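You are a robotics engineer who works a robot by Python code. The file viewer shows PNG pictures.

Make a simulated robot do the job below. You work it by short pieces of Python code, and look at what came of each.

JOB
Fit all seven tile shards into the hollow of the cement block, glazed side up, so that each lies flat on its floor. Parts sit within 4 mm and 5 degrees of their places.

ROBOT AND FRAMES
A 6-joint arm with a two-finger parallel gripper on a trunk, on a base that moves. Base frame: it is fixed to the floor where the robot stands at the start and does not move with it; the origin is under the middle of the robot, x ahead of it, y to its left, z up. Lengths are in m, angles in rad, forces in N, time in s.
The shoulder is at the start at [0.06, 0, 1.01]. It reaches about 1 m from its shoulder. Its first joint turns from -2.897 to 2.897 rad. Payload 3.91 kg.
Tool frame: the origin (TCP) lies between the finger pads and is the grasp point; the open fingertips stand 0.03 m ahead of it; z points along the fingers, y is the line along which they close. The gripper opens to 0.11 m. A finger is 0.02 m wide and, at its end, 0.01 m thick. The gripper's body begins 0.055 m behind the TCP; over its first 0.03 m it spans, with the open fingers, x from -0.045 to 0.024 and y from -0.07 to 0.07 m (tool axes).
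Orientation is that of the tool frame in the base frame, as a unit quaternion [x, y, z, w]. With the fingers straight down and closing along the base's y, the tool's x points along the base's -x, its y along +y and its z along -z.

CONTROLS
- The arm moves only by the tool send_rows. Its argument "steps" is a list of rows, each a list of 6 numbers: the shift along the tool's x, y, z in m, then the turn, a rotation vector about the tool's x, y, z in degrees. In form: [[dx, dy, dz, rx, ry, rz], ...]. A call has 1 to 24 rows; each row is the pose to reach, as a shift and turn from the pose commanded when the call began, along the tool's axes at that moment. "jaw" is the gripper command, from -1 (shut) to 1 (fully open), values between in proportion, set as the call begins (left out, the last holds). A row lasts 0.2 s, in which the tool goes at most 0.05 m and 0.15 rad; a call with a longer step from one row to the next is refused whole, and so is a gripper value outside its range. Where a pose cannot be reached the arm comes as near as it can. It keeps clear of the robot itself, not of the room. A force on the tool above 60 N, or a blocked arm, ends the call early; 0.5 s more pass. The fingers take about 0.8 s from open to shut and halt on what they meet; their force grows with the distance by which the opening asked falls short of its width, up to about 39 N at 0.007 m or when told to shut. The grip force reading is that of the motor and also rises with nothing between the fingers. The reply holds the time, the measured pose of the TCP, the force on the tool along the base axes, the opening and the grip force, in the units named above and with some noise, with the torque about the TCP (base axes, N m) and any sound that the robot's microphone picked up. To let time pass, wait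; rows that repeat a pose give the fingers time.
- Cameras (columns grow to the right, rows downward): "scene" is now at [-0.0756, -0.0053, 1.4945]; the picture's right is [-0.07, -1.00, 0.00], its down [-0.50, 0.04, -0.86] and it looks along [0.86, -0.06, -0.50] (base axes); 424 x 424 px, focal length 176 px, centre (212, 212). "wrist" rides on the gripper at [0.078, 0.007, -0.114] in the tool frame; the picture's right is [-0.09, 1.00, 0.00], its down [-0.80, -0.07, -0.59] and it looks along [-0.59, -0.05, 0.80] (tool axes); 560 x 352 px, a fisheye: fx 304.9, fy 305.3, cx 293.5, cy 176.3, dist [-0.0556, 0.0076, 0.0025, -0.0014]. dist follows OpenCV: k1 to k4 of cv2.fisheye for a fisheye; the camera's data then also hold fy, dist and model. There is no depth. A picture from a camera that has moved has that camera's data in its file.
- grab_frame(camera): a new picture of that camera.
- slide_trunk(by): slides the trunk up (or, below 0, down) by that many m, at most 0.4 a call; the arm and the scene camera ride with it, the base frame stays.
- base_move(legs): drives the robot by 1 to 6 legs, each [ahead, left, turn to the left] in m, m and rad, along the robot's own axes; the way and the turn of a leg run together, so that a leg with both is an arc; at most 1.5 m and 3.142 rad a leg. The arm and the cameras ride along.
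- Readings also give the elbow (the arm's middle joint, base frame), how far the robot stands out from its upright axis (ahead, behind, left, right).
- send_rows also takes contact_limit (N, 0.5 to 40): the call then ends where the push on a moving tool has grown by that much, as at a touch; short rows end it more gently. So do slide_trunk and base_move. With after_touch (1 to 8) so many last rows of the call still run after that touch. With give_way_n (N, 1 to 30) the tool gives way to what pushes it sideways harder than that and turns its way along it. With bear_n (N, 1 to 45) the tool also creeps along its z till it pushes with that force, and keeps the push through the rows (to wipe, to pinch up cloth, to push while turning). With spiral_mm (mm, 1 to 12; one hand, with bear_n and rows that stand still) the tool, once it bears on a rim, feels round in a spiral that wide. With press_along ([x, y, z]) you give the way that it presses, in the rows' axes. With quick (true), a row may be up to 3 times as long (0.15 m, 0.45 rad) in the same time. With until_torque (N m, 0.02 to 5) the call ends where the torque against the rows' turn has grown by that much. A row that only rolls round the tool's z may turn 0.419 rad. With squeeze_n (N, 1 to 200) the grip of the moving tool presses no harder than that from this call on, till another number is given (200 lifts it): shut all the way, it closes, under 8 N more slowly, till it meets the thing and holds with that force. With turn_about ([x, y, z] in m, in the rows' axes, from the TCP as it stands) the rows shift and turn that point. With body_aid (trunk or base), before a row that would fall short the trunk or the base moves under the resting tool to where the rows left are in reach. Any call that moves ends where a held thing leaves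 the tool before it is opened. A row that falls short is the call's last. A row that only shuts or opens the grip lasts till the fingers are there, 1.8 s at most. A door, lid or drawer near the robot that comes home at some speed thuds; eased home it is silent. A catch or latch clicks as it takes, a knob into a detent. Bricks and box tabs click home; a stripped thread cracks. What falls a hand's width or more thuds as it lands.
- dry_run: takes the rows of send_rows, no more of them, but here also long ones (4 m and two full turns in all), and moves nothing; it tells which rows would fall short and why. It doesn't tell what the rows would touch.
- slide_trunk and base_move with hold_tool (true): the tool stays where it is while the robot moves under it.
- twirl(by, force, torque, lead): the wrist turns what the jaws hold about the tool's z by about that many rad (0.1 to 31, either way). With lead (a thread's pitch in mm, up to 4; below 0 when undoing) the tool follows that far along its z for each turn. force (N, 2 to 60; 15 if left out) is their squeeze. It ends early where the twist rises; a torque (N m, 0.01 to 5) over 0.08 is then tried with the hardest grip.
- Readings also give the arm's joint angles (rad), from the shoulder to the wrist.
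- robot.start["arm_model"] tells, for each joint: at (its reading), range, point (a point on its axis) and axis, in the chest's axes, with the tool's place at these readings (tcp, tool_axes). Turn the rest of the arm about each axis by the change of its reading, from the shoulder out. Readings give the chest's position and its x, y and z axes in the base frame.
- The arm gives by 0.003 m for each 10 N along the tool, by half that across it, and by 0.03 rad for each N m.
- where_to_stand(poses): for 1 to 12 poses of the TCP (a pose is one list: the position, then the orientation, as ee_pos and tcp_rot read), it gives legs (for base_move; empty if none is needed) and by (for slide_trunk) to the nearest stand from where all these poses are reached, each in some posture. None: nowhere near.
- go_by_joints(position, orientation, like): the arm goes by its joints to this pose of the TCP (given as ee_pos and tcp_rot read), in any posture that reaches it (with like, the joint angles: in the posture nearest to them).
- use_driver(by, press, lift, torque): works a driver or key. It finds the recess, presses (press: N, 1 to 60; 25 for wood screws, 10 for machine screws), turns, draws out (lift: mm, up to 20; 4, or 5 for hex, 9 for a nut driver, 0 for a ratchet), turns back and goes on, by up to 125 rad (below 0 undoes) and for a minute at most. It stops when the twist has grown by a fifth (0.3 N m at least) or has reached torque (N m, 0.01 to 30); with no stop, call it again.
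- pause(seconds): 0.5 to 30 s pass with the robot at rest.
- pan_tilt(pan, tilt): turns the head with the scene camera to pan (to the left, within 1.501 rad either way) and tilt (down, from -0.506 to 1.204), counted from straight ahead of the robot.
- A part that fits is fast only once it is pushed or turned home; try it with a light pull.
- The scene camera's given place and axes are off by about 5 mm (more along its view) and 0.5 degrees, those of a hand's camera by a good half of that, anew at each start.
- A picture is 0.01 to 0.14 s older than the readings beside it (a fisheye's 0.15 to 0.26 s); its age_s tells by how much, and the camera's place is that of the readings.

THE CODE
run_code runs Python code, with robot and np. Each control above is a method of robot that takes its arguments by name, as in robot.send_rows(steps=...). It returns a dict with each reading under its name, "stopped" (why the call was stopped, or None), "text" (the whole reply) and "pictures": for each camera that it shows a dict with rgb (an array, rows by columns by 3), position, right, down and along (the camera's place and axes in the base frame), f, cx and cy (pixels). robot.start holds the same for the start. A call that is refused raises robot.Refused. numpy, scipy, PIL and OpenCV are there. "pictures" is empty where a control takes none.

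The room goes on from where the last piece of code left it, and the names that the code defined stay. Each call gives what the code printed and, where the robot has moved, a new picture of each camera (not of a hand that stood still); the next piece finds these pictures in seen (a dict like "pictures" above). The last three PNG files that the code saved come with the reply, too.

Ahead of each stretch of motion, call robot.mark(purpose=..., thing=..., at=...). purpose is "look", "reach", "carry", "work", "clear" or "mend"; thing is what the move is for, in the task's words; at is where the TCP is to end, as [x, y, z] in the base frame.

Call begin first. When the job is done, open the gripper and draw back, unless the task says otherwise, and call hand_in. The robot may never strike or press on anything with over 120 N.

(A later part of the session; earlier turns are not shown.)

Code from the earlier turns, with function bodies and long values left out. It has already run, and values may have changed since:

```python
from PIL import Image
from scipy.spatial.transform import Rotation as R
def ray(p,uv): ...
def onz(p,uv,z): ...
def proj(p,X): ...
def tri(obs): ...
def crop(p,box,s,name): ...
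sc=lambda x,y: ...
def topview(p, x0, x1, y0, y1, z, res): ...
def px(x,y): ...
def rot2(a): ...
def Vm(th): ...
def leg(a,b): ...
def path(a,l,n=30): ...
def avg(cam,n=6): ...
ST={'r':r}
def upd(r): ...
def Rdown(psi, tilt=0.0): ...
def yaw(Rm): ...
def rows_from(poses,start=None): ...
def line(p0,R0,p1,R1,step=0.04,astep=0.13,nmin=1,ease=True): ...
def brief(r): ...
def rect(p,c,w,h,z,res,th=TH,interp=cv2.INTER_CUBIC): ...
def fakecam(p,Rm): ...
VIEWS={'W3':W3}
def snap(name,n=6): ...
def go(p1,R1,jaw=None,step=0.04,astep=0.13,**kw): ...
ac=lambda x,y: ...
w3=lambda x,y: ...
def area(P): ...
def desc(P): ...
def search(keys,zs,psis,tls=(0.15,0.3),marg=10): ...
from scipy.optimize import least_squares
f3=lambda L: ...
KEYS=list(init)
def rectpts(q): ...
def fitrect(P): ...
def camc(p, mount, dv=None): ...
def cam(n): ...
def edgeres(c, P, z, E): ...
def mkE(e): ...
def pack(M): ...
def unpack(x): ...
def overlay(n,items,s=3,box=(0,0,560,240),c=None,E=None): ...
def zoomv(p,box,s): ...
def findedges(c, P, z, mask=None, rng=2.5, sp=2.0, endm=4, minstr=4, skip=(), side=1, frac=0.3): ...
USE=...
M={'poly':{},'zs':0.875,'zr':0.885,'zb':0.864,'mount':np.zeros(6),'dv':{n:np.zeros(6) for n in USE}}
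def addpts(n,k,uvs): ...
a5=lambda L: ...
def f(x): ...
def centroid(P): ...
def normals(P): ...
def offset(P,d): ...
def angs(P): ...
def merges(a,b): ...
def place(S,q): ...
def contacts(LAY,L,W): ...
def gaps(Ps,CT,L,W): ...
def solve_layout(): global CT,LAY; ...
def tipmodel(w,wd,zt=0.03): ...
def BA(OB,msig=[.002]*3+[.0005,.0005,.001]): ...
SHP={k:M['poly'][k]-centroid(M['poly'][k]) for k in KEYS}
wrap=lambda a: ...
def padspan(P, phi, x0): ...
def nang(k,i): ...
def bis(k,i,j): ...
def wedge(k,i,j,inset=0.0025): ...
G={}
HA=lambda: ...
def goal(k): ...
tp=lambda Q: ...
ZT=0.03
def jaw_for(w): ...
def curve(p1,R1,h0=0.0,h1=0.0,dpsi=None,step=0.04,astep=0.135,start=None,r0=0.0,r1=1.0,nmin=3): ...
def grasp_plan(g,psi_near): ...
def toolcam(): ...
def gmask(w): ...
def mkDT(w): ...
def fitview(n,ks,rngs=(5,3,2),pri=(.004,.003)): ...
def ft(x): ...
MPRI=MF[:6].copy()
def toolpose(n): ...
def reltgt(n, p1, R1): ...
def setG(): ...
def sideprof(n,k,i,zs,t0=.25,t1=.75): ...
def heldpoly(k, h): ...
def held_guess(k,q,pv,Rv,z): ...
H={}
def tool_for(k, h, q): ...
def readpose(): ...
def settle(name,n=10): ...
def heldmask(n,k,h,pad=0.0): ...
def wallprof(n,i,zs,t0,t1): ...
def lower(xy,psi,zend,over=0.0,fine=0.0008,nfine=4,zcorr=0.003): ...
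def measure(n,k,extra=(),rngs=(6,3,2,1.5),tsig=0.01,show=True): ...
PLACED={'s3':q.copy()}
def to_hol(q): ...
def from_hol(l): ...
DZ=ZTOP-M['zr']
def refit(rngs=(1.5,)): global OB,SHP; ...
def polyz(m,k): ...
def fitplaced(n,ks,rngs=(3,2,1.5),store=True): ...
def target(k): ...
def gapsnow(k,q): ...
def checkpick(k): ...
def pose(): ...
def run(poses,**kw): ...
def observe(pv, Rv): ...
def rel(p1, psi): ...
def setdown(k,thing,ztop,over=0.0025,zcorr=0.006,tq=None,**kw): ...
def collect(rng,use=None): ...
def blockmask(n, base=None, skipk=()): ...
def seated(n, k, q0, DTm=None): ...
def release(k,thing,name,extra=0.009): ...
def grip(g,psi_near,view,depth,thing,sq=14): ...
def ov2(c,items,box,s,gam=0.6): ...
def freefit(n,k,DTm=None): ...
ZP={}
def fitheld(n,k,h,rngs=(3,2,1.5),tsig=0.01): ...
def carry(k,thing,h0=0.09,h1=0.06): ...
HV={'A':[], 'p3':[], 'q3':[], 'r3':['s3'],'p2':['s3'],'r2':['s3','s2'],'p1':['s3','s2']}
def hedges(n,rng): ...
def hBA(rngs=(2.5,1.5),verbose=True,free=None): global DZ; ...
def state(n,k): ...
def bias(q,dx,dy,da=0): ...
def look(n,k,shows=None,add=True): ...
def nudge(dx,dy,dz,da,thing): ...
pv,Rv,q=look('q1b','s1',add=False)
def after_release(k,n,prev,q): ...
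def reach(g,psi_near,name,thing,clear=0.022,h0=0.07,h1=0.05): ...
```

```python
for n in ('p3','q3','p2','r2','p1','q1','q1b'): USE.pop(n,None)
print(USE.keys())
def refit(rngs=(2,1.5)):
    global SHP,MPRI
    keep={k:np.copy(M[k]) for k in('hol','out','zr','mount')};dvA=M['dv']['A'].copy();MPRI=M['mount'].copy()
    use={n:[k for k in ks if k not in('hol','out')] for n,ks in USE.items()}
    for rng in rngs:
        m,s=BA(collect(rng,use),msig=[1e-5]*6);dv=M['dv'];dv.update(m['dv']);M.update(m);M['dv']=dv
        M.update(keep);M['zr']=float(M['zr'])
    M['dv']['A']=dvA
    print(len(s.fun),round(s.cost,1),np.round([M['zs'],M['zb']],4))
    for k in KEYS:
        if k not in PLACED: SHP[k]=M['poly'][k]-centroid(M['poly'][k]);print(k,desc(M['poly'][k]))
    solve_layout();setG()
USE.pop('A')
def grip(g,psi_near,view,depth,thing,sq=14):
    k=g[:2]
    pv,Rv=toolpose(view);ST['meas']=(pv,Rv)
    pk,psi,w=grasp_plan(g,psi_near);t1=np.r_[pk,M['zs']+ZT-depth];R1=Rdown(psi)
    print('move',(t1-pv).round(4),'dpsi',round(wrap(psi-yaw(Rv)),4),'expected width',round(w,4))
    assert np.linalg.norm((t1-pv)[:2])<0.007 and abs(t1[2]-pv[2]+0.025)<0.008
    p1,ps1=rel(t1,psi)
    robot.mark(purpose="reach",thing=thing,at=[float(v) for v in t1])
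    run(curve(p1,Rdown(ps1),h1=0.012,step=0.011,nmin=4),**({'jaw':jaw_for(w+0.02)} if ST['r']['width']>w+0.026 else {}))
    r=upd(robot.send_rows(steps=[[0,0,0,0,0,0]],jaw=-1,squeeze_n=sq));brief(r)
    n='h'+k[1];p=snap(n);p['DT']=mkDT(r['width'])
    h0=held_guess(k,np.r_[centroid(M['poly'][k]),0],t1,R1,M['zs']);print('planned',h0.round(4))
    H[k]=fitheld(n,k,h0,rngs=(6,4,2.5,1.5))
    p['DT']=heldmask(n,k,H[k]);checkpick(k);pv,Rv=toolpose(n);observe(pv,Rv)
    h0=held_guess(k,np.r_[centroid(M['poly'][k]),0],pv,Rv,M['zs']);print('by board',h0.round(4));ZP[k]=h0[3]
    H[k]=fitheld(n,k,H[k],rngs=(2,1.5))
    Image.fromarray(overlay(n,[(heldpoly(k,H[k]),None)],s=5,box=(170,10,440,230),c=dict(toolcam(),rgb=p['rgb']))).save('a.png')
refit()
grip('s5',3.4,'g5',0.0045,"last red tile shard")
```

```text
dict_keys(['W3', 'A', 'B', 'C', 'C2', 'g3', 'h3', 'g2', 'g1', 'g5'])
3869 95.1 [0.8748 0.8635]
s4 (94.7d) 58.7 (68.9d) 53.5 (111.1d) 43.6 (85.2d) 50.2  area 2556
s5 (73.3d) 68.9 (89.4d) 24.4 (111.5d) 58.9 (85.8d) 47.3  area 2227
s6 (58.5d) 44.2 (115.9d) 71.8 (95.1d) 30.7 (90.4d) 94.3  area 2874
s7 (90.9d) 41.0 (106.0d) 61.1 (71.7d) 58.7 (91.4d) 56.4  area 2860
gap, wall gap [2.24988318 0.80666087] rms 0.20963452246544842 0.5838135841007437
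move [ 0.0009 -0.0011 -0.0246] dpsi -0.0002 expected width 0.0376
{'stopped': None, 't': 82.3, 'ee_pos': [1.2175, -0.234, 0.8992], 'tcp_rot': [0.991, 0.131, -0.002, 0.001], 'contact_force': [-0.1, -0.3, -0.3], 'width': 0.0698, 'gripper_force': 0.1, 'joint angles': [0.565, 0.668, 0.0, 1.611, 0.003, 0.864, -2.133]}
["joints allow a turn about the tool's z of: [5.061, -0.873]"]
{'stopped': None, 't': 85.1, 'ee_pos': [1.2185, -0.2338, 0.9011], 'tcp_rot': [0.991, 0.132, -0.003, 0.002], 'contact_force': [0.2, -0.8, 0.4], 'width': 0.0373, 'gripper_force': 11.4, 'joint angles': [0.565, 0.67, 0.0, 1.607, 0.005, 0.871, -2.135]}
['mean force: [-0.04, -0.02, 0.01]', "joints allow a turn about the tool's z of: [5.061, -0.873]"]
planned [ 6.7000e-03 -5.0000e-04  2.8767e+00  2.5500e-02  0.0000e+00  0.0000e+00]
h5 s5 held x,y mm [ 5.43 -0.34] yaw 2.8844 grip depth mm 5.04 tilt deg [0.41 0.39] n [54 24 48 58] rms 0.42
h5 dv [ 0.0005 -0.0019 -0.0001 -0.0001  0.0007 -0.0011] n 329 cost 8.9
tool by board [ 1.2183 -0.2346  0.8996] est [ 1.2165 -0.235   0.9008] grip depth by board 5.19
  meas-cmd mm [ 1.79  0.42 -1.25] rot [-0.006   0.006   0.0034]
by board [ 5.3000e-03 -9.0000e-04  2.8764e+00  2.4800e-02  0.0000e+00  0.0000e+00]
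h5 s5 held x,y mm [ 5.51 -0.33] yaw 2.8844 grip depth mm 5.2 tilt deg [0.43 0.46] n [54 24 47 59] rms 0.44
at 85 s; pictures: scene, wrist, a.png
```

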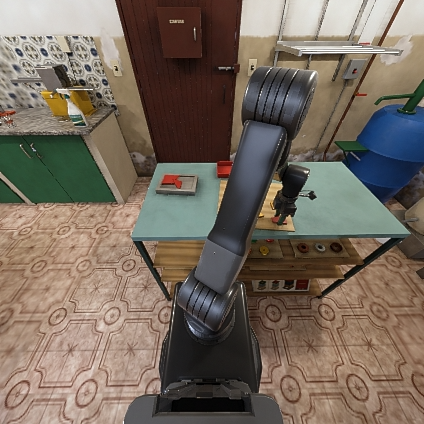

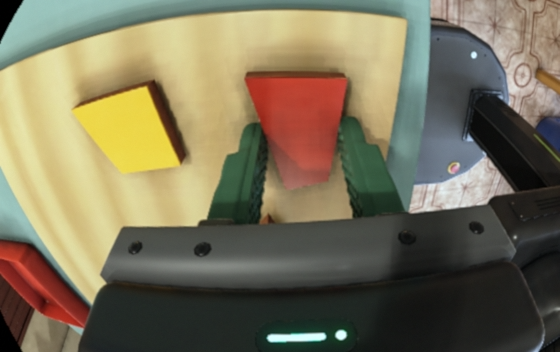

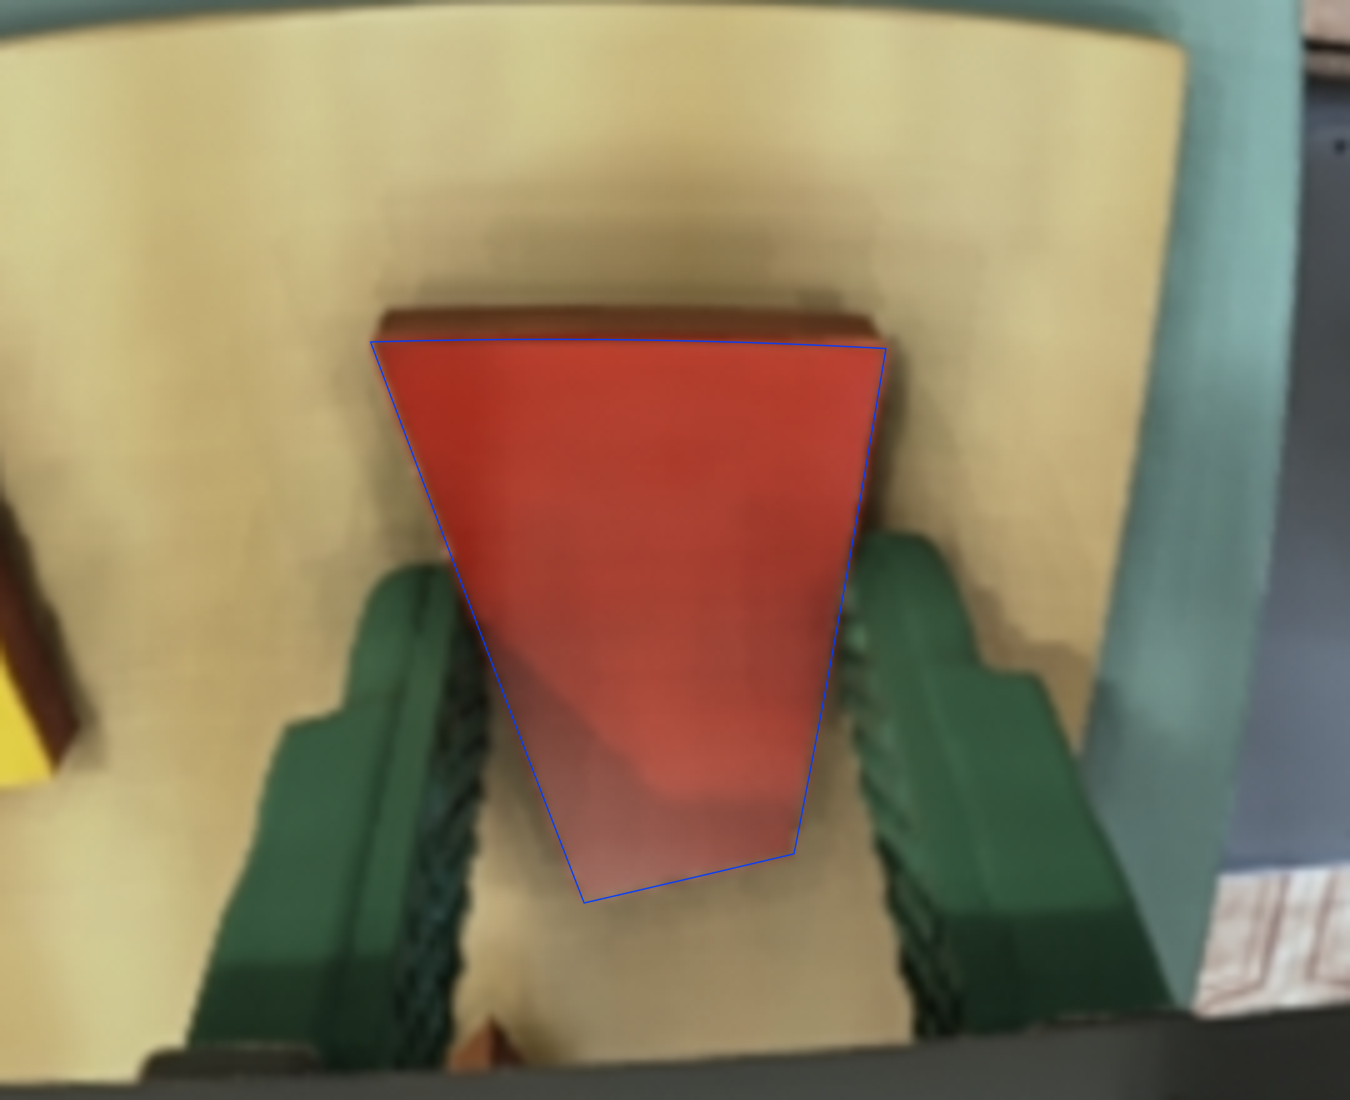

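```python
pv,Rv,q=carry('s5',"last red tile shard",h0=0.1)
tq=target('s5')
```

```text
target s5 vs nominal [-0.66 -0.91] 0.01 min gap 0.23 own [('s4', 1.8), ('s4', 1.6), ('w', 1.5), ('w', 1.4), ('w', 1.7), ('w', 2.0), ('s7', 1.6), ('s7', 1.3)]
18 every row is in reach
{'stopped': None, 't': 89.7, 'ee_pos': [0.7445, -0.0708, 0.9331], 'tcp_rot': [0.707, -0.707, 0.002, 0.0], 'contact_force': [0.0, 0.4, -0.9], 'width': 0.0373, 'gripper_force': 12.1, 'joint angles': [-0.265, 0.958, 0.0, 0.929, -0.002, 1.257, 0.534]}
["joints allow a turn about the tool's z of: [2.443, -3.491]"]
p5 read [ 0.7444 -0.0707  0.9332] est [ 0.7431 -0.0712  0.9339] psi 1.5708 w 0.0373 F [-0.05, 0.47, -0.52] grip 11.7
p5 s5 held x,y mm [ 5.42 -0.51] yaw 2.8807 grip depth mm 5.27 tilt deg [0.3  0.89] n [53 24 47 59] rms 0.5
p5 dv [-0.0021  0.0004  0.0011 -0.0008 -0.0001 -0.001 ] n 602 cost 28.9
hol [ 0.683  -0.1095  0.1886  0.1689  0.1141] out [ 0.6828 -0.1099  0.1897  0.2036  0.1482] zr 0.8875 DZ 0.0033 cost 231.1 5266
gap, wall gap [2.21393581 0.79537212] rms 0.2120125797191006 0.5846479831735143
  s3 off [-0.56  0.2 ] 0.15
  s2 off [ 0.98 -0.64] -0.18
  s1 off [-0.37 -1.06] 0.07
   p5 s3 [(32, 0.18), (45, -0.03), (50, 0.15)]
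   p5 s2 [(32, 0.06), (25, -0.3), (39, -0.13), (44, -0.04)]
   p5 s1 [(50, 0.25), (9, -0.1), (41, 0.29), (30, 0.04)]
   p5 hol [(24, -0.14), (6, 0.03)]
   p5 out [(51, 0.07), (63, 0.07), (54, -0.12)]
tool [ 0.7424 -0.0714  0.932 ] tilt [ 0.0002 -0.0004] top above seated mm 16.5 tips above rim 14.5 off [-1.21 -0.86] 0.03
gaps [('s4', 1.4), ('s4', 1.2), ('w', 2.0), ('w', 1.9), ('w', 1.6), ('w', 1.9), ('s7', 1.2), ('s7', 1.1)]
  meas-cmd mm [-0.73 -0.14 -1.88] rot [-0.0004 -0.0002  0.0038]
target s5 vs nominal [-0.65 -0.9 ] 0.02 min gap 0.21 own [('s4', 1.8), ('s4', 1.6), ('w', 1.5), ('w', 1.4), ('w', 1.7), ('w', 1.9), ('s7', 1.5), ('s7', 1.3)]
at 90 s; pictures: scene, wrist, a.png
```

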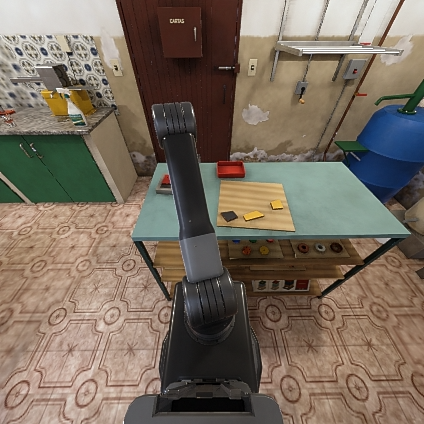

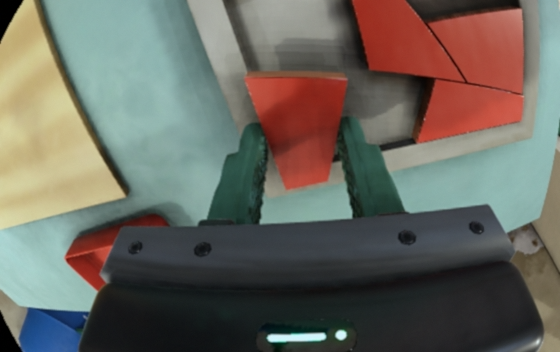

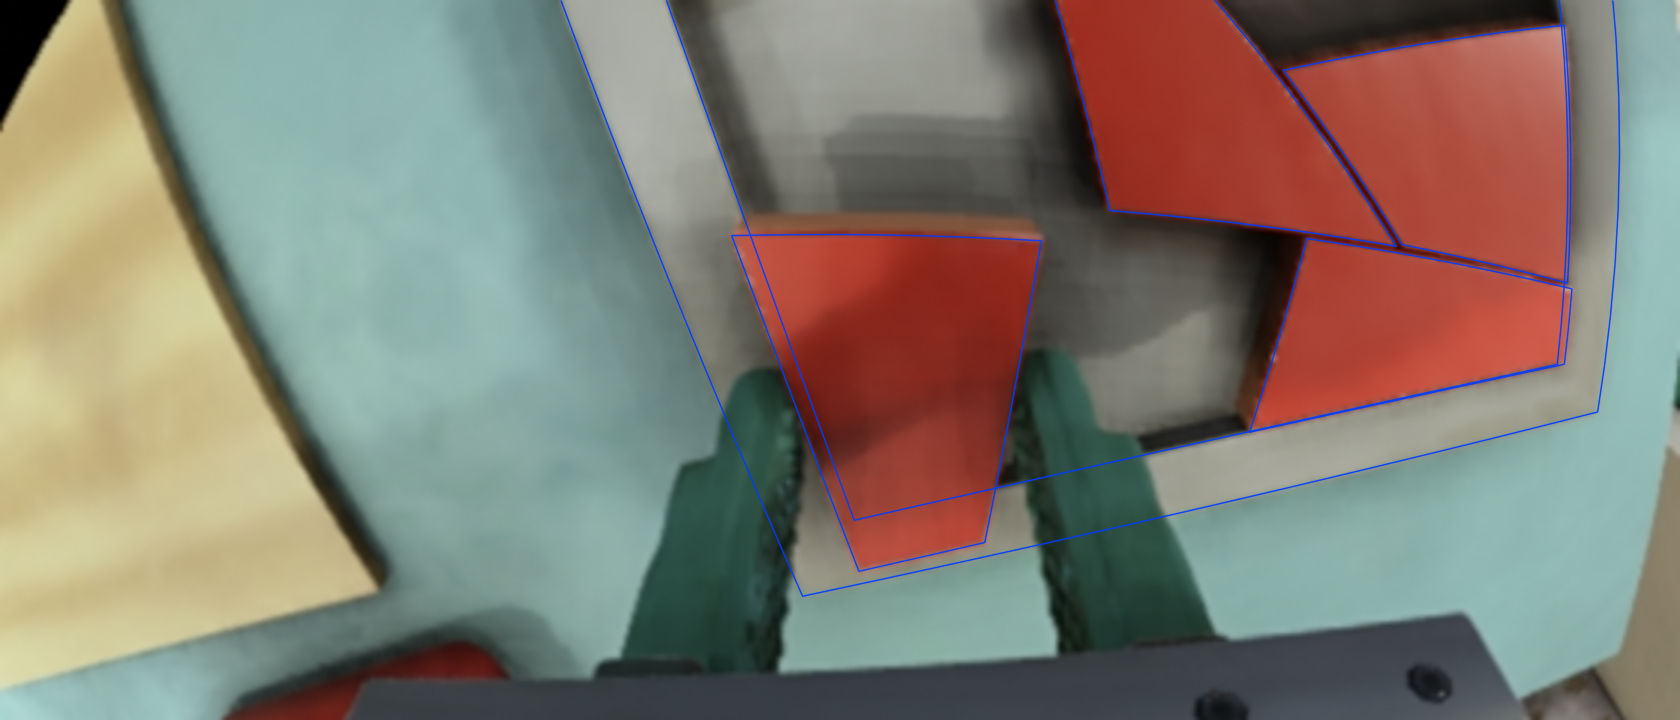

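```python
def insert(k,thing,tq,ztip,slide=(0,0),zcorr=0.004,limit=3):
    # enter at planar pose tq, stop with the fingertips at height ztip, then slide by (dx,dy) mm along the hollow's axes
    xy,psi=tool_for(k,H[k],tq)
    p1,ps1=rel(np.r_[xy,ztip+ZT],psi)
    print('correction mm',((p1-pose()[0])*1000).round(2),'deg',round(np.degrees(wrap(ps1-yaw(pose()[1]))),2))
    ps=lower(p1[:2],ps1,p1[2],over=0,zcorr=zcorr,fine=0.001)
    if len(ps)>1 and np.linalg.norm(ps[-1][0]-ps[-2][0])<2e-4: ps.pop(-2)
    if any(slide):
        d=np.r_[rot2(M['hol'][2])@np.array(slide)/1000,0]
        ps[-1]=(ps[-1][0]+d*0.35,ps[-1][1]);ps.append((ps[-1][0]+d*0.65,ps[-1][1]))
    robot.mark(purpose="carry",thing=thing,at=[float(v) for v in ps[-1][0]])
    return run(ps,contact_limit=limit)
insert('s5',"last red tile shard",q,M['zr']+0.0024,slide=(1.3,1.1))
pv,Rv,q=look('q5','s5',add=False)
```

```text
correction mm [ 1.000e-02 -1.000e-02 -1.214e+01] deg 0.0
{'stopped': None, 't': 92.1, 'ee_pos': [0.7466, -0.0683, 0.9217], 'tcp_rot': [0.707, -0.707, 0.002, 0.0], 'contact_force': [0.4, -0.9, -0.3], 'width': 0.0373, 'gripper_force': 11.6, 'joint angles': [-0.262, 0.97, 0.0, 0.935, -0.002, 1.236, 0.531]}
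["joints allow a turn about the tool's z of: [2.443, -3.491]"]
q5 read [ 0.7466 -0.0683  0.9217] est [ 0.7438 -0.07    0.9208] psi 1.5708 w 0.0373 F [-0.41, -0.34, -0.66] grip 11.4
q5 s5 held x,y mm [ 5.48 -0.49] yaw 2.8814 grip depth mm 5.3 tilt deg [0.3  0.84] n [53 24 47 62] rms 0.31
q5 dv [ 0.0001  0.0016  0.0004 -0.0009 -0.0009  0.0001] n 641 cost 23.3
tool [ 0.7442 -0.0702  0.9215] tilt [-0.001  -0.0002] top above seated mm 5.9 tips above rim 4.0 off [ 0.79 -0.12] 0.12
gaps [('s4', 3.0), ('s4', 2.8), ('w', -0.0), ('w', -0.0), ('w', 0.9), ('w', 1.2), ('s7', 2.4), ('s7', 2.4)]
  meas-cmd mm [ 0.43 -0.23  0.61] rot [-0.0002  0.001   0.0034]
at 93 s; pictures: scene, wrist, a.png
```

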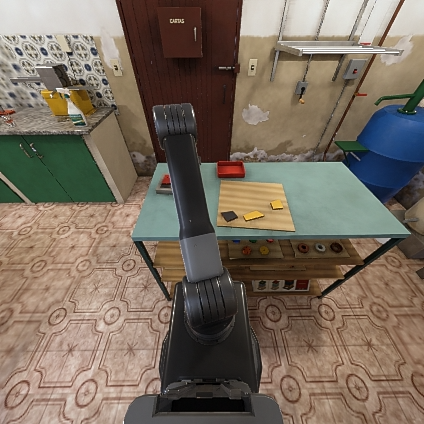

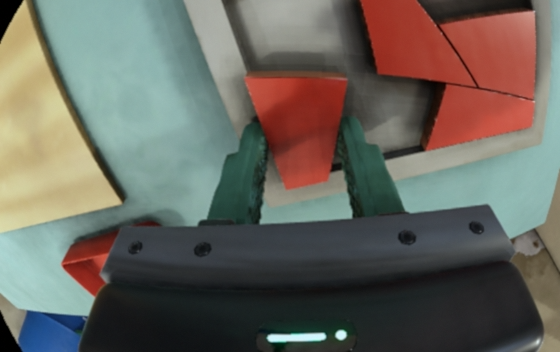

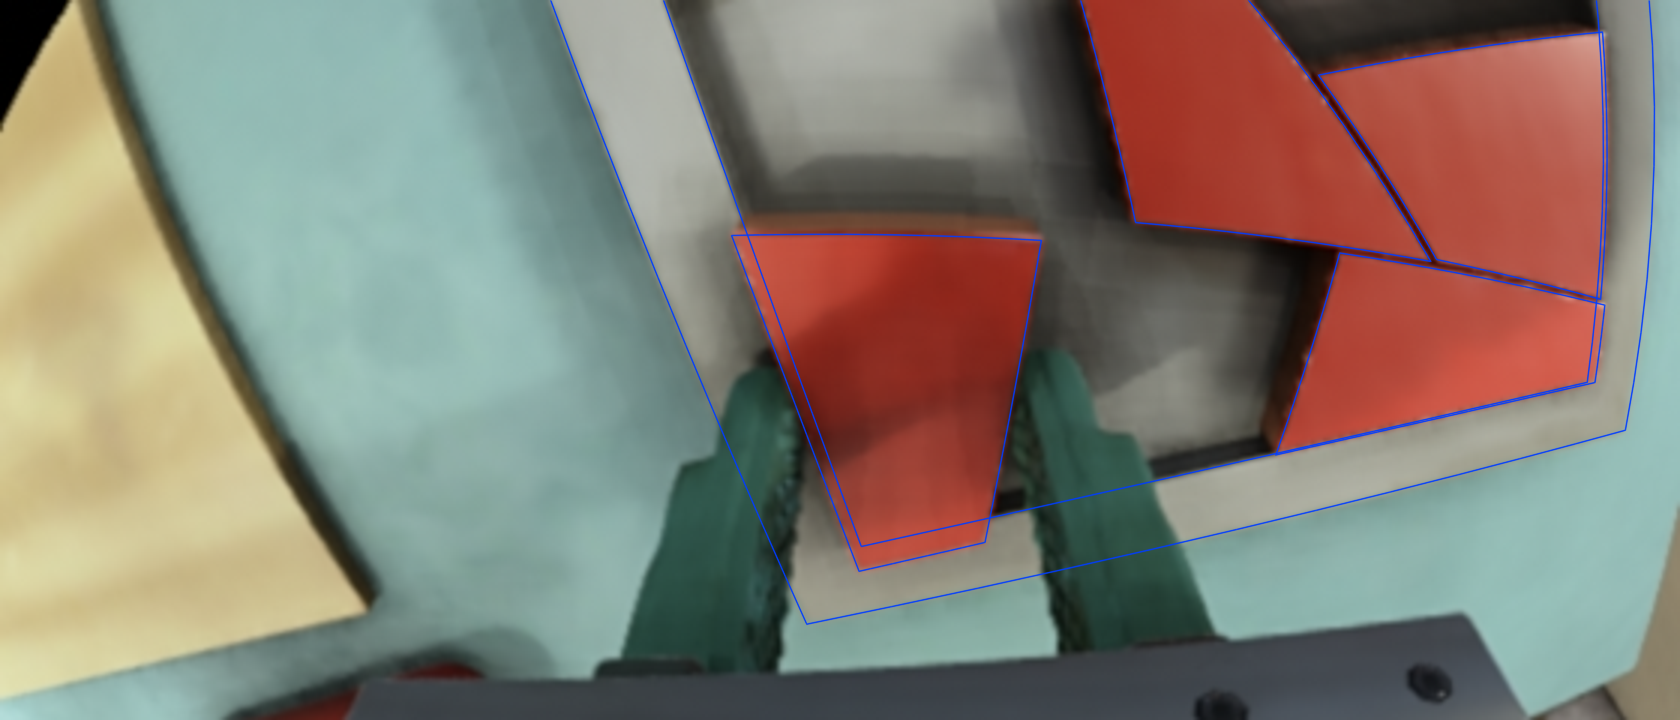

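```python
pc,Rc=pose();d=np.r_[rot2(M['hol'][2])@np.array([-0.6,0.0])/1000,0]
robot.mark(purpose="carry",thing="last red tile shard",at=[float(v) for v in pc+d-[0,0,0.002]])
run([(pc+d*0.7-[0,0,0.0011],Rc),(pc+d-[0,0,0.0021],Rc)],contact_limit=3)
pv,Rv,q=look('q5b','s5',add=False)
```

```text
{'stopped': None, 't': 93.3, 'ee_pos': [0.7467, -0.0682, 0.9205], 'tcp_rot': [0.707, -0.707, 0.002, 0.0], 'contact_force': [0.3, 0.7, -0.2], 'width': 0.0373, 'gripper_force': 11.8, 'joint angles': [-0.262, 0.974, 0.0, 0.935, -0.002, 1.232, 0.532]}
["joints allow a turn about the tool's z of: [2.443, -3.491]"]
q5b read [ 0.7467 -0.0682  0.9204] est [ 0.7434 -0.0702  0.919 ] psi 1.5708 w 0.0373 F [0.49, 0.4, 0.43] grip 11.8
q5b s5 held x,y mm [ 5.48 -0.48] yaw 2.881 grip depth mm 5.3 tilt deg [0.26 0.81] n [53 24 47 60] rms 0.31
q5b dv [ 0.0011  0.0023  0.0005  0.0006 -0.0007  0.001 ] n 647 cost 25.4
tool [ 0.7437 -0.0705  0.9194] tilt [0.0006 0.0008] top above seated mm 3.9 tips above rim 1.9 off [ 0.29 -0.25] 0.02
gaps [('s4', 2.6), ('s4', 2.4), ('w', 0.5), ('w', 0.4), ('w', 1.0), ('w', 1.3), ('s7', 2.2), ('s7', 2.1)]
  meas-cmd mm [ 0.32 -0.24  0.32] rot [ 0.0009 -0.0008  0.001 ]
at 94 s; pictures: scene, wrist, a.png
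```

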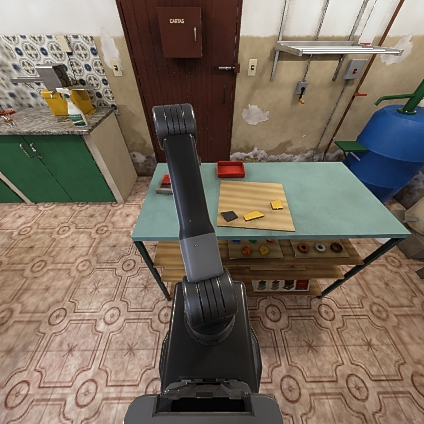

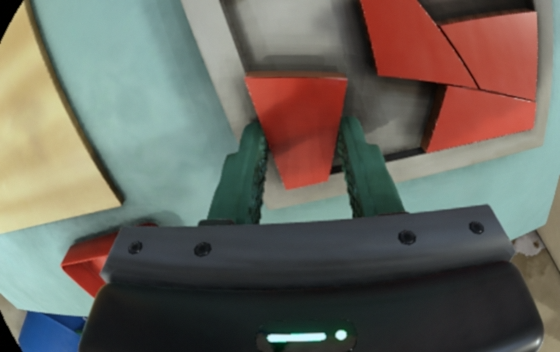

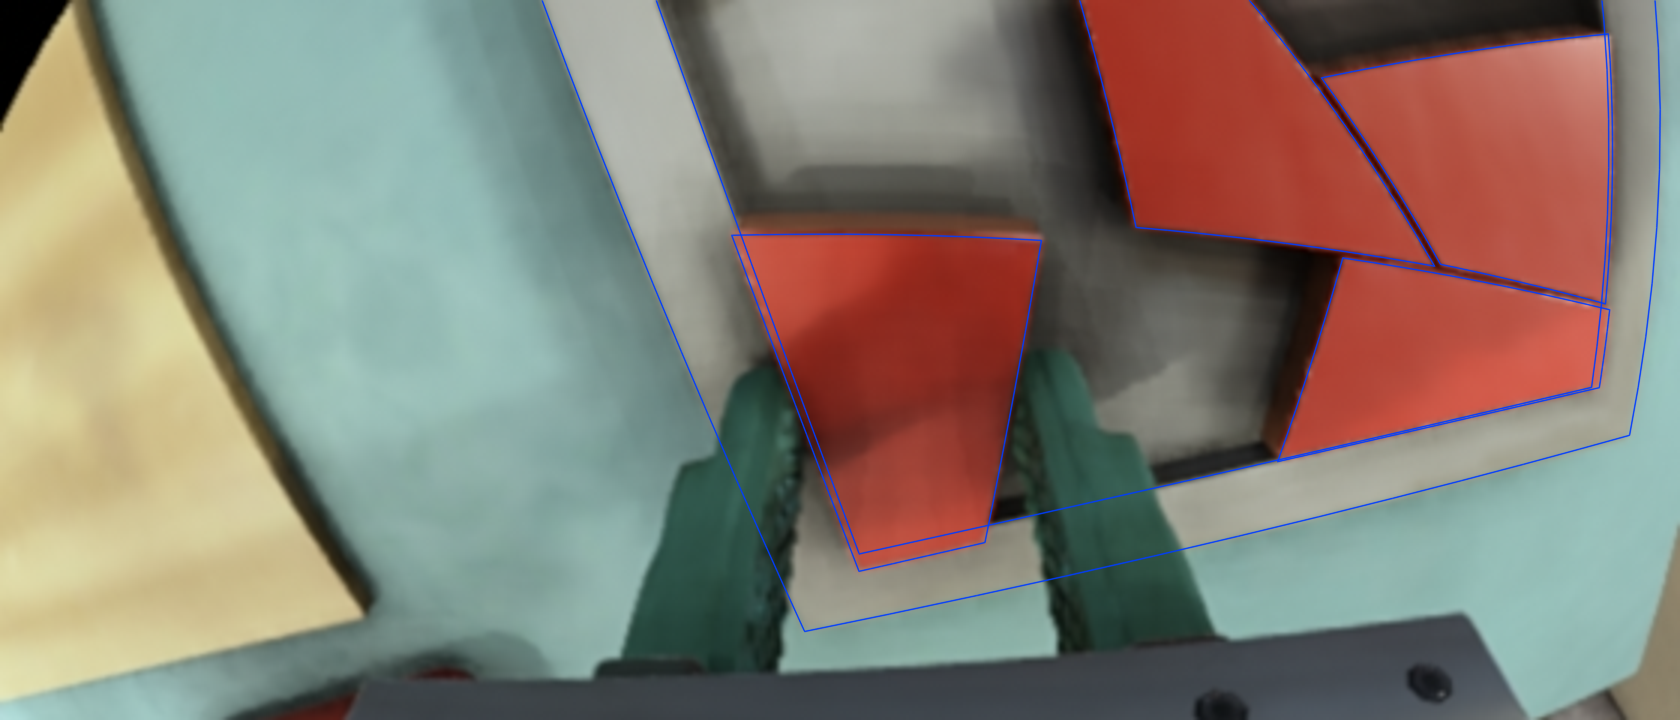

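```python
p=release('s5',"last red tile shard",'r5',extra=0.008)
after_release('s5','r5','q5b',q)
crop(p,(170,0,560,230),3.5,'b.png')
for k in('s6','s7','s4'): target(k)
```

```text
{'stopped': None, 't': 94.5, 'ee_pos': [0.743, -0.0691, 0.9201], 'tcp_rot': [-0.707, 0.707, -0.003, 0.001], 'contact_force': [-0.1, 0.0, 0.5], 'width': 0.0448, 'gripper_force': 0.1, 'joint angles': [-0.264, 0.974, 0.0, 0.935, -0.003, 1.234, 0.534]}
['mean force: [-0.06, 0.2, 0.01]', "joints allow a turn about the tool's z of: [2.443, -3.491]"]
hol [ 0.683  -0.1094  0.1886  0.1689  0.1142] out [ 0.6829 -0.1097  0.1897  0.2037  0.1483] zr 0.8874 DZ 0.0033 cost 272.8 6086
gap, wall gap [2.20756557 0.81842722] rms 0.21243788109300907 0.5848477346882877
  s3 off [-0.57  0.18] 0.15
  s2 off [ 0.97 -0.66] -0.16
  s1 off [-0.39 -1.11] 0.08
  s5 off [-0.52 -1.25] -0.25
   r5 s3 [(35, 0.25), (47, 0.04), (54, 0.19)]
   r5 s2 [(33, 0.11), (25, -0.15), (42, 0.07), (45, -0.06)]
   r5 s1 [(52, -0.02), (10, -0.27), (42, 0.15), (32, -0.0)]
   r5 s5 [(56, -0.34), (18, 0.08), (47, -0.27), (47, -0.53)]
   r5 hol [(26, -0.11), (8, -0.02)]
   r5 out [(56, 0.1), (82, 0.13), (57, -0.06)]
gaps [('s4', 2.0), ('s4', 2.2), ('w', 1.5), ('w', 1.1), ('w', 2.2), ('w', 2.3), ('s7', 1.1), ('s7', 0.8)]
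r5 s5 held x,y mm [ 5.64 -0.51] yaw 2.8804 grip depth mm 0.09 tilt deg [-1.67 -0.26] n [74 23 63 55] rms 0.37
free height of its top above seated mm -1.14
target s6 vs nominal [0.65 0.1 ] -0.07 min gap 0.21 own [('s2', 1.6), ('s2', 1.6), ('s3', 0.9), ('s3', 1.0), ('w', 1.1), ('w', 1.3), ('w', 1.1), ('w', 0.8)]
target s7 vs nominal [-1.27  0.05] 0.08 min gap 0.21 own [('s3', 1.3), ('s3', 1.4), ('s4', 2.2), ('s4', 2.2), ('s5', 1.4), ('s5', 1.1), ('w', 2.1), ('w', 1.7), ('w', 0.8), ('w', 1.1)]
target s4 vs nominal [ 0.19 -0.44] -0.13 min gap 0.21 own [('s1', 2.4), ('s1', 2.5), ('s3', 1.7), ('s3', 1.9), ('s5', 1.8), ('s5', 1.8), ('w', 1.2), ('w', 1.1), ('s7', 2.2), ('s7', 2.2)]
at 95 s; pictures: scene, wrist, a.png, b.png
```

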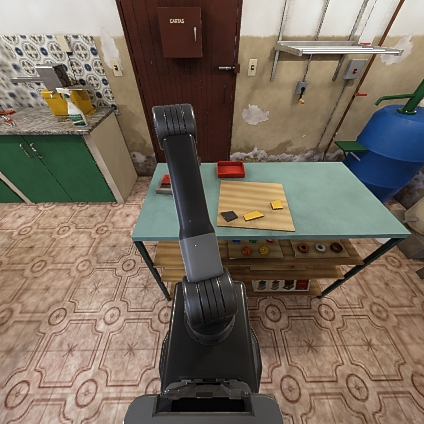

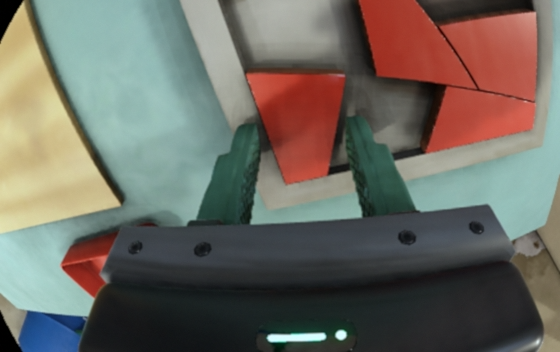

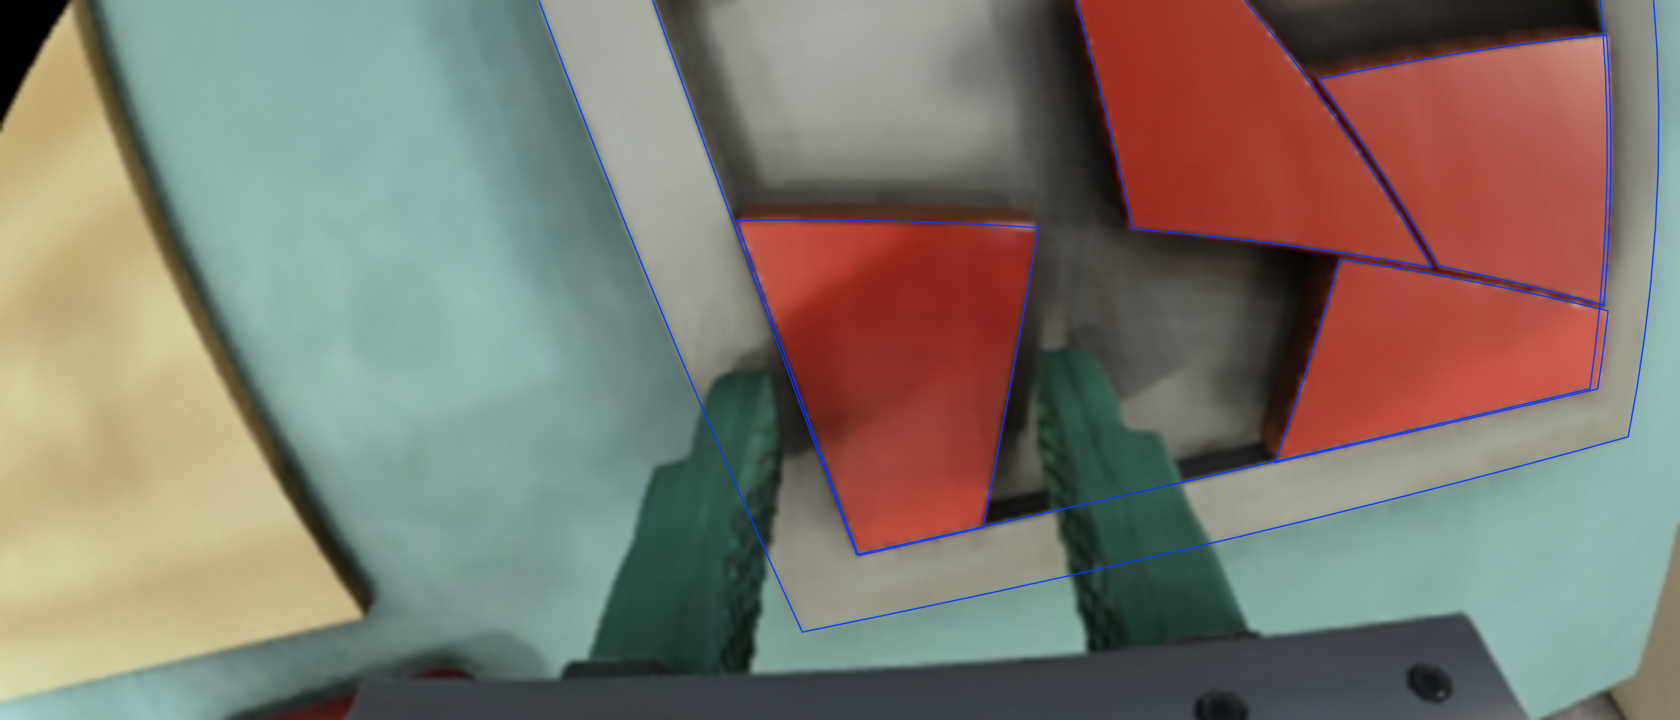

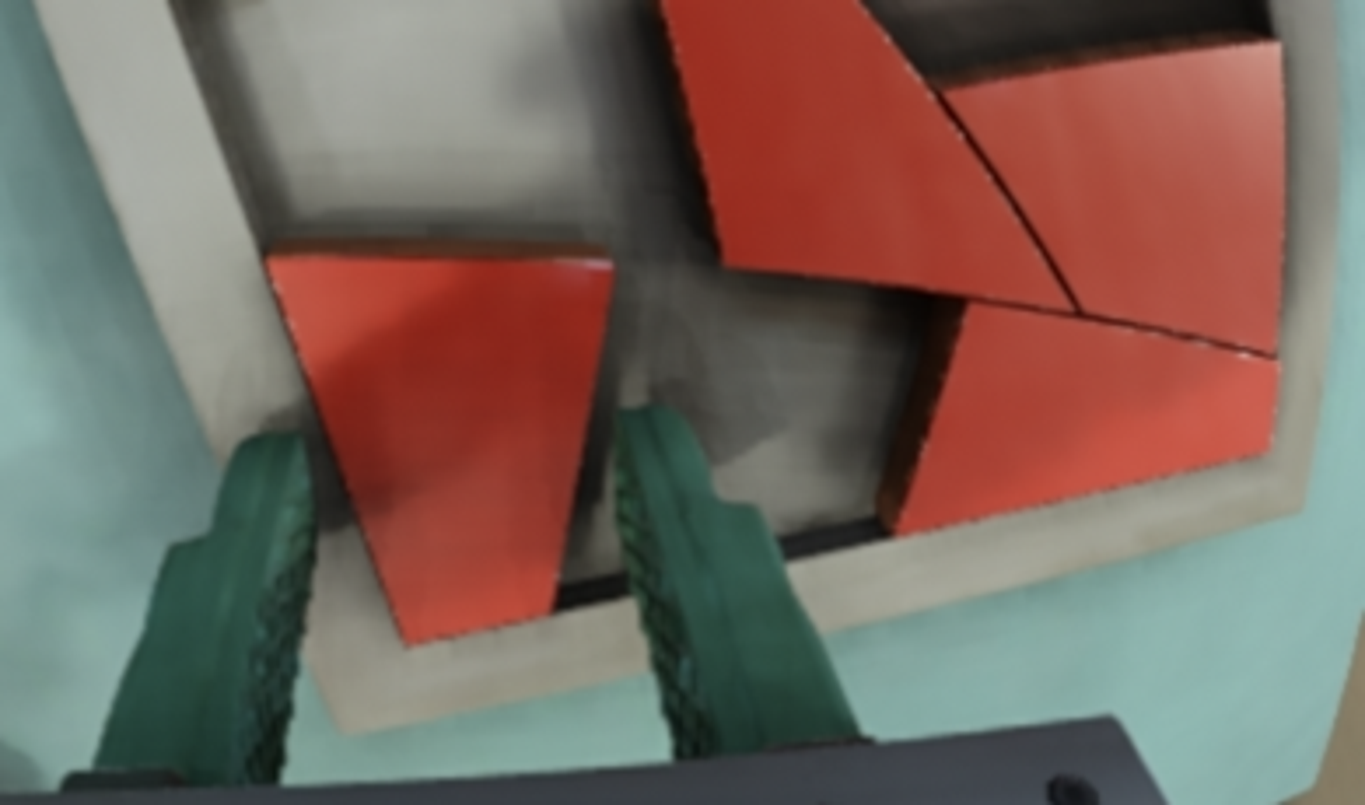

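```python
w0=ST['r']['width']
reach('s6',0.62,'g6',"long yellow tile shard")
refit()
```

```text
13 every row is in reach
{'stopped': None, 't': 97.6, 'ee_pos': [1.1023, -0.2388, 0.9252], 'tcp_rot': [-0.305, 0.952, 0.001, 0.001], 'contact_force': [-1.4, 0.4, -0.5], 'width': 0.0569, 'gripper_force': 0.1, 'joint angles': [0.309, 0.555, 0.0, 1.717, -0.002, 0.867, 0.911]}
["joints allow a turn about the tool's z of: [2.094, -3.84]"]
g6 read [ 1.1021 -0.2388  0.9249] est [ 1.1006 -0.2403  0.9258] psi 0.622 w 0.0569 F [-0.26, -0.67, -0.17] grip 0.2
g6 dv [-0.0033 -0.0013 -0.0008 -0.001   0.0009  0.0012] n 263 cost 7.7
  meas-cmd mm [-1.73 -0.02 -1.51] rot [-0.0028 -0.0014 -0.003 ]
4133 104.0 [0.8746 0.8633]
s4 (94.7d) 58.7 (68.9d) 53.6 (111.1d) 43.6 (85.2d) 50.2  area 2558
s6 (58.6d) 44.1 (115.8d) 71.6 (95.9d) 30.7 (89.6d) 94.4  area 2870
s7 (90.9d) 41.0 (106.0d) 61.1 (71.7d) 58.7 (91.4d) 56.4  area 2860
gap, wall gap [2.22153144 0.80549198] rms 0.21145360495316137 0.5777948495254517
at 98 s; pictures: scene, wrist, a.png
```

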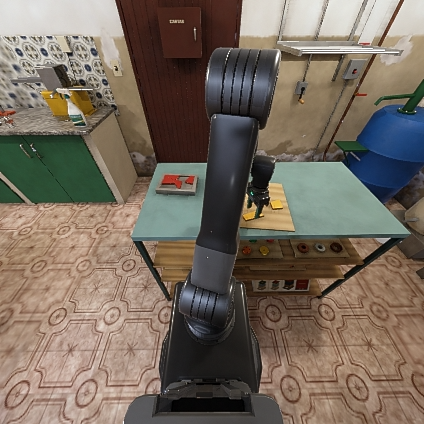

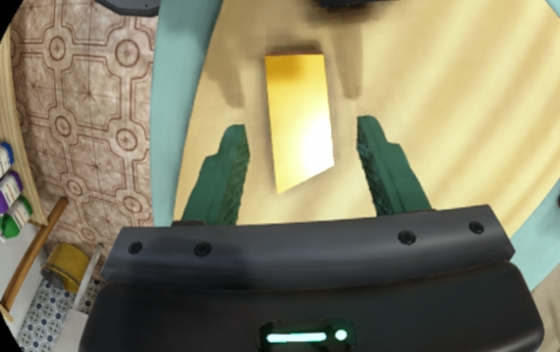

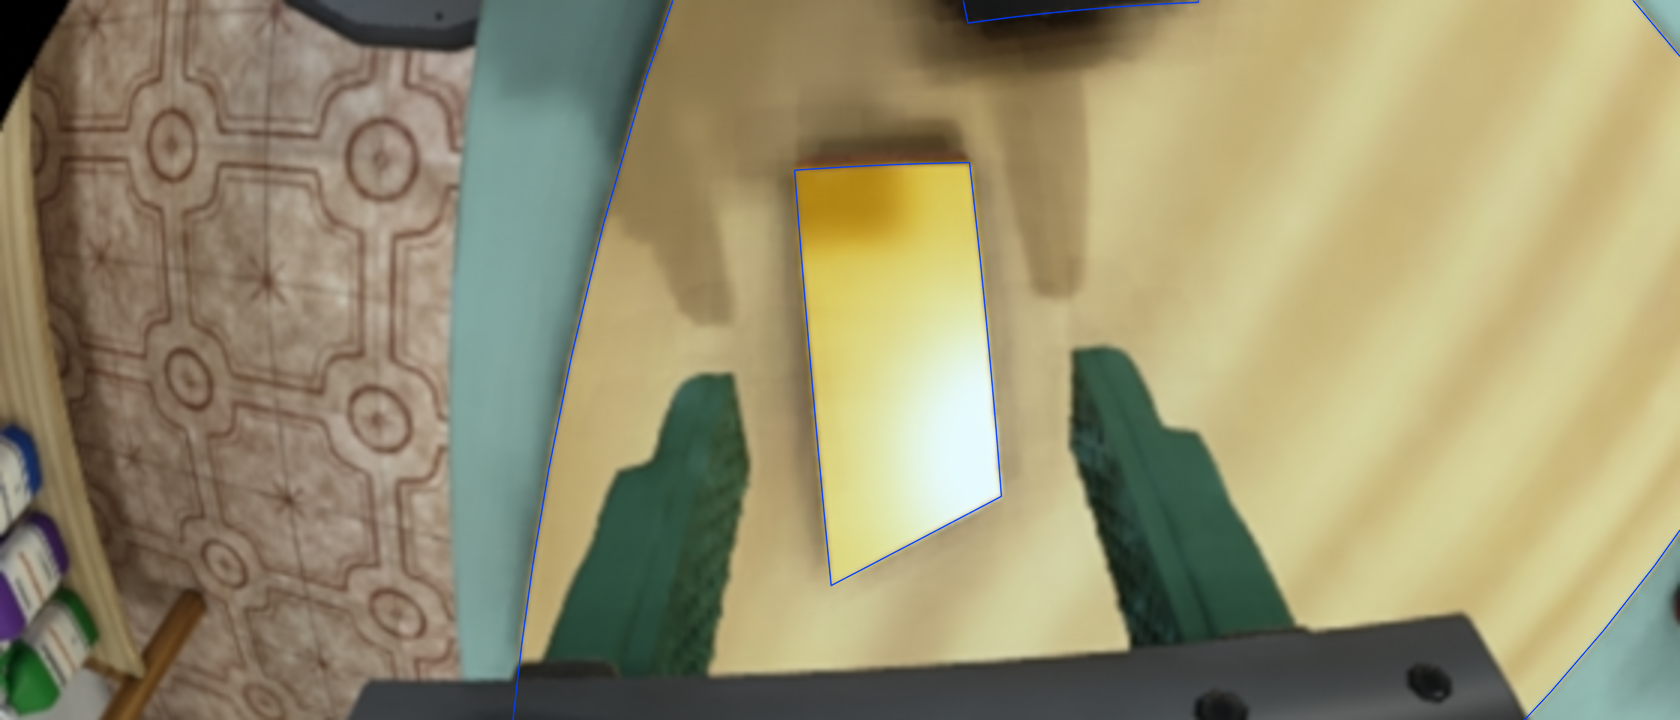

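```python
G['s6']=wedge('s6',1,3,0.004)
grip('s6',0.62,'g6',0.0037,"long yellow tile shard")
```

```text
move [ 0.     -0.0011 -0.0231] dpsi 0.0034 expected width 0.0352
{'stopped': None, 't': 100.2, 'ee_pos': [1.1015, -0.2422, 0.9029], 'tcp_rot': [-0.306, 0.952, 0.0, 0.0], 'contact_force': [-0.6, -0.1, 0.0], 'width': 0.0569, 'gripper_force': 0.0, 'joint angles': [0.309, 0.595, 0.0, 1.74, 0.0, 0.806, 0.909]}
["joints allow a turn about the tool's z of: [2.094, -3.84]"]
{'stopped': None, 't': 102.6, 'ee_pos': [1.1011, -0.2414, 0.9031], 'tcp_rot': [-0.306, 0.952, -0.001, -0.002], 'contact_force': [-0.3, -0.3, -0.6], 'width': 0.0347, 'gripper_force': 11.4, 'joint angles': [0.309, 0.595, 0.0, 1.738, 0.005, 0.81, 0.904]}
['mean force: [0.08, 0.13, 0.0]', "joints allow a turn about the tool's z of: [2.094, -3.84]"]
planned [-0.0052 -0.001  -0.6276  0.0263  0.      0.    ]
h6 s6 held x,y mm [-5.92 -1.05] yaw -0.6248 grip depth mm 3.56 tilt deg [0.25 0.23] n [37 36 40 57] rms 0.26
h6 dv [-0.0025  0.0009 -0.0009 -0.0008 -0.0009  0.0001] n 130 cost 6.9
tool by board [ 1.0986 -0.2422  0.9024] est [ 1.0998 -0.2414  0.902 ] grip depth by board 2.13
  meas-cmd mm [-1.18 -0.82  0.5 ] rot [-0.0048  0.0044 -0.0066]
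by board [-0.0062 -0.0007 -0.6226  0.0278  0.      0.    ]
h6 s6 held x,y mm [-6.49 -1.13] yaw -0.6246 grip depth mm 2.3 tilt deg [ 0.12 -0.62] n [37 37 39 58] rms 0.32
at 103 s; pictures: scene, wrist, a.png
```

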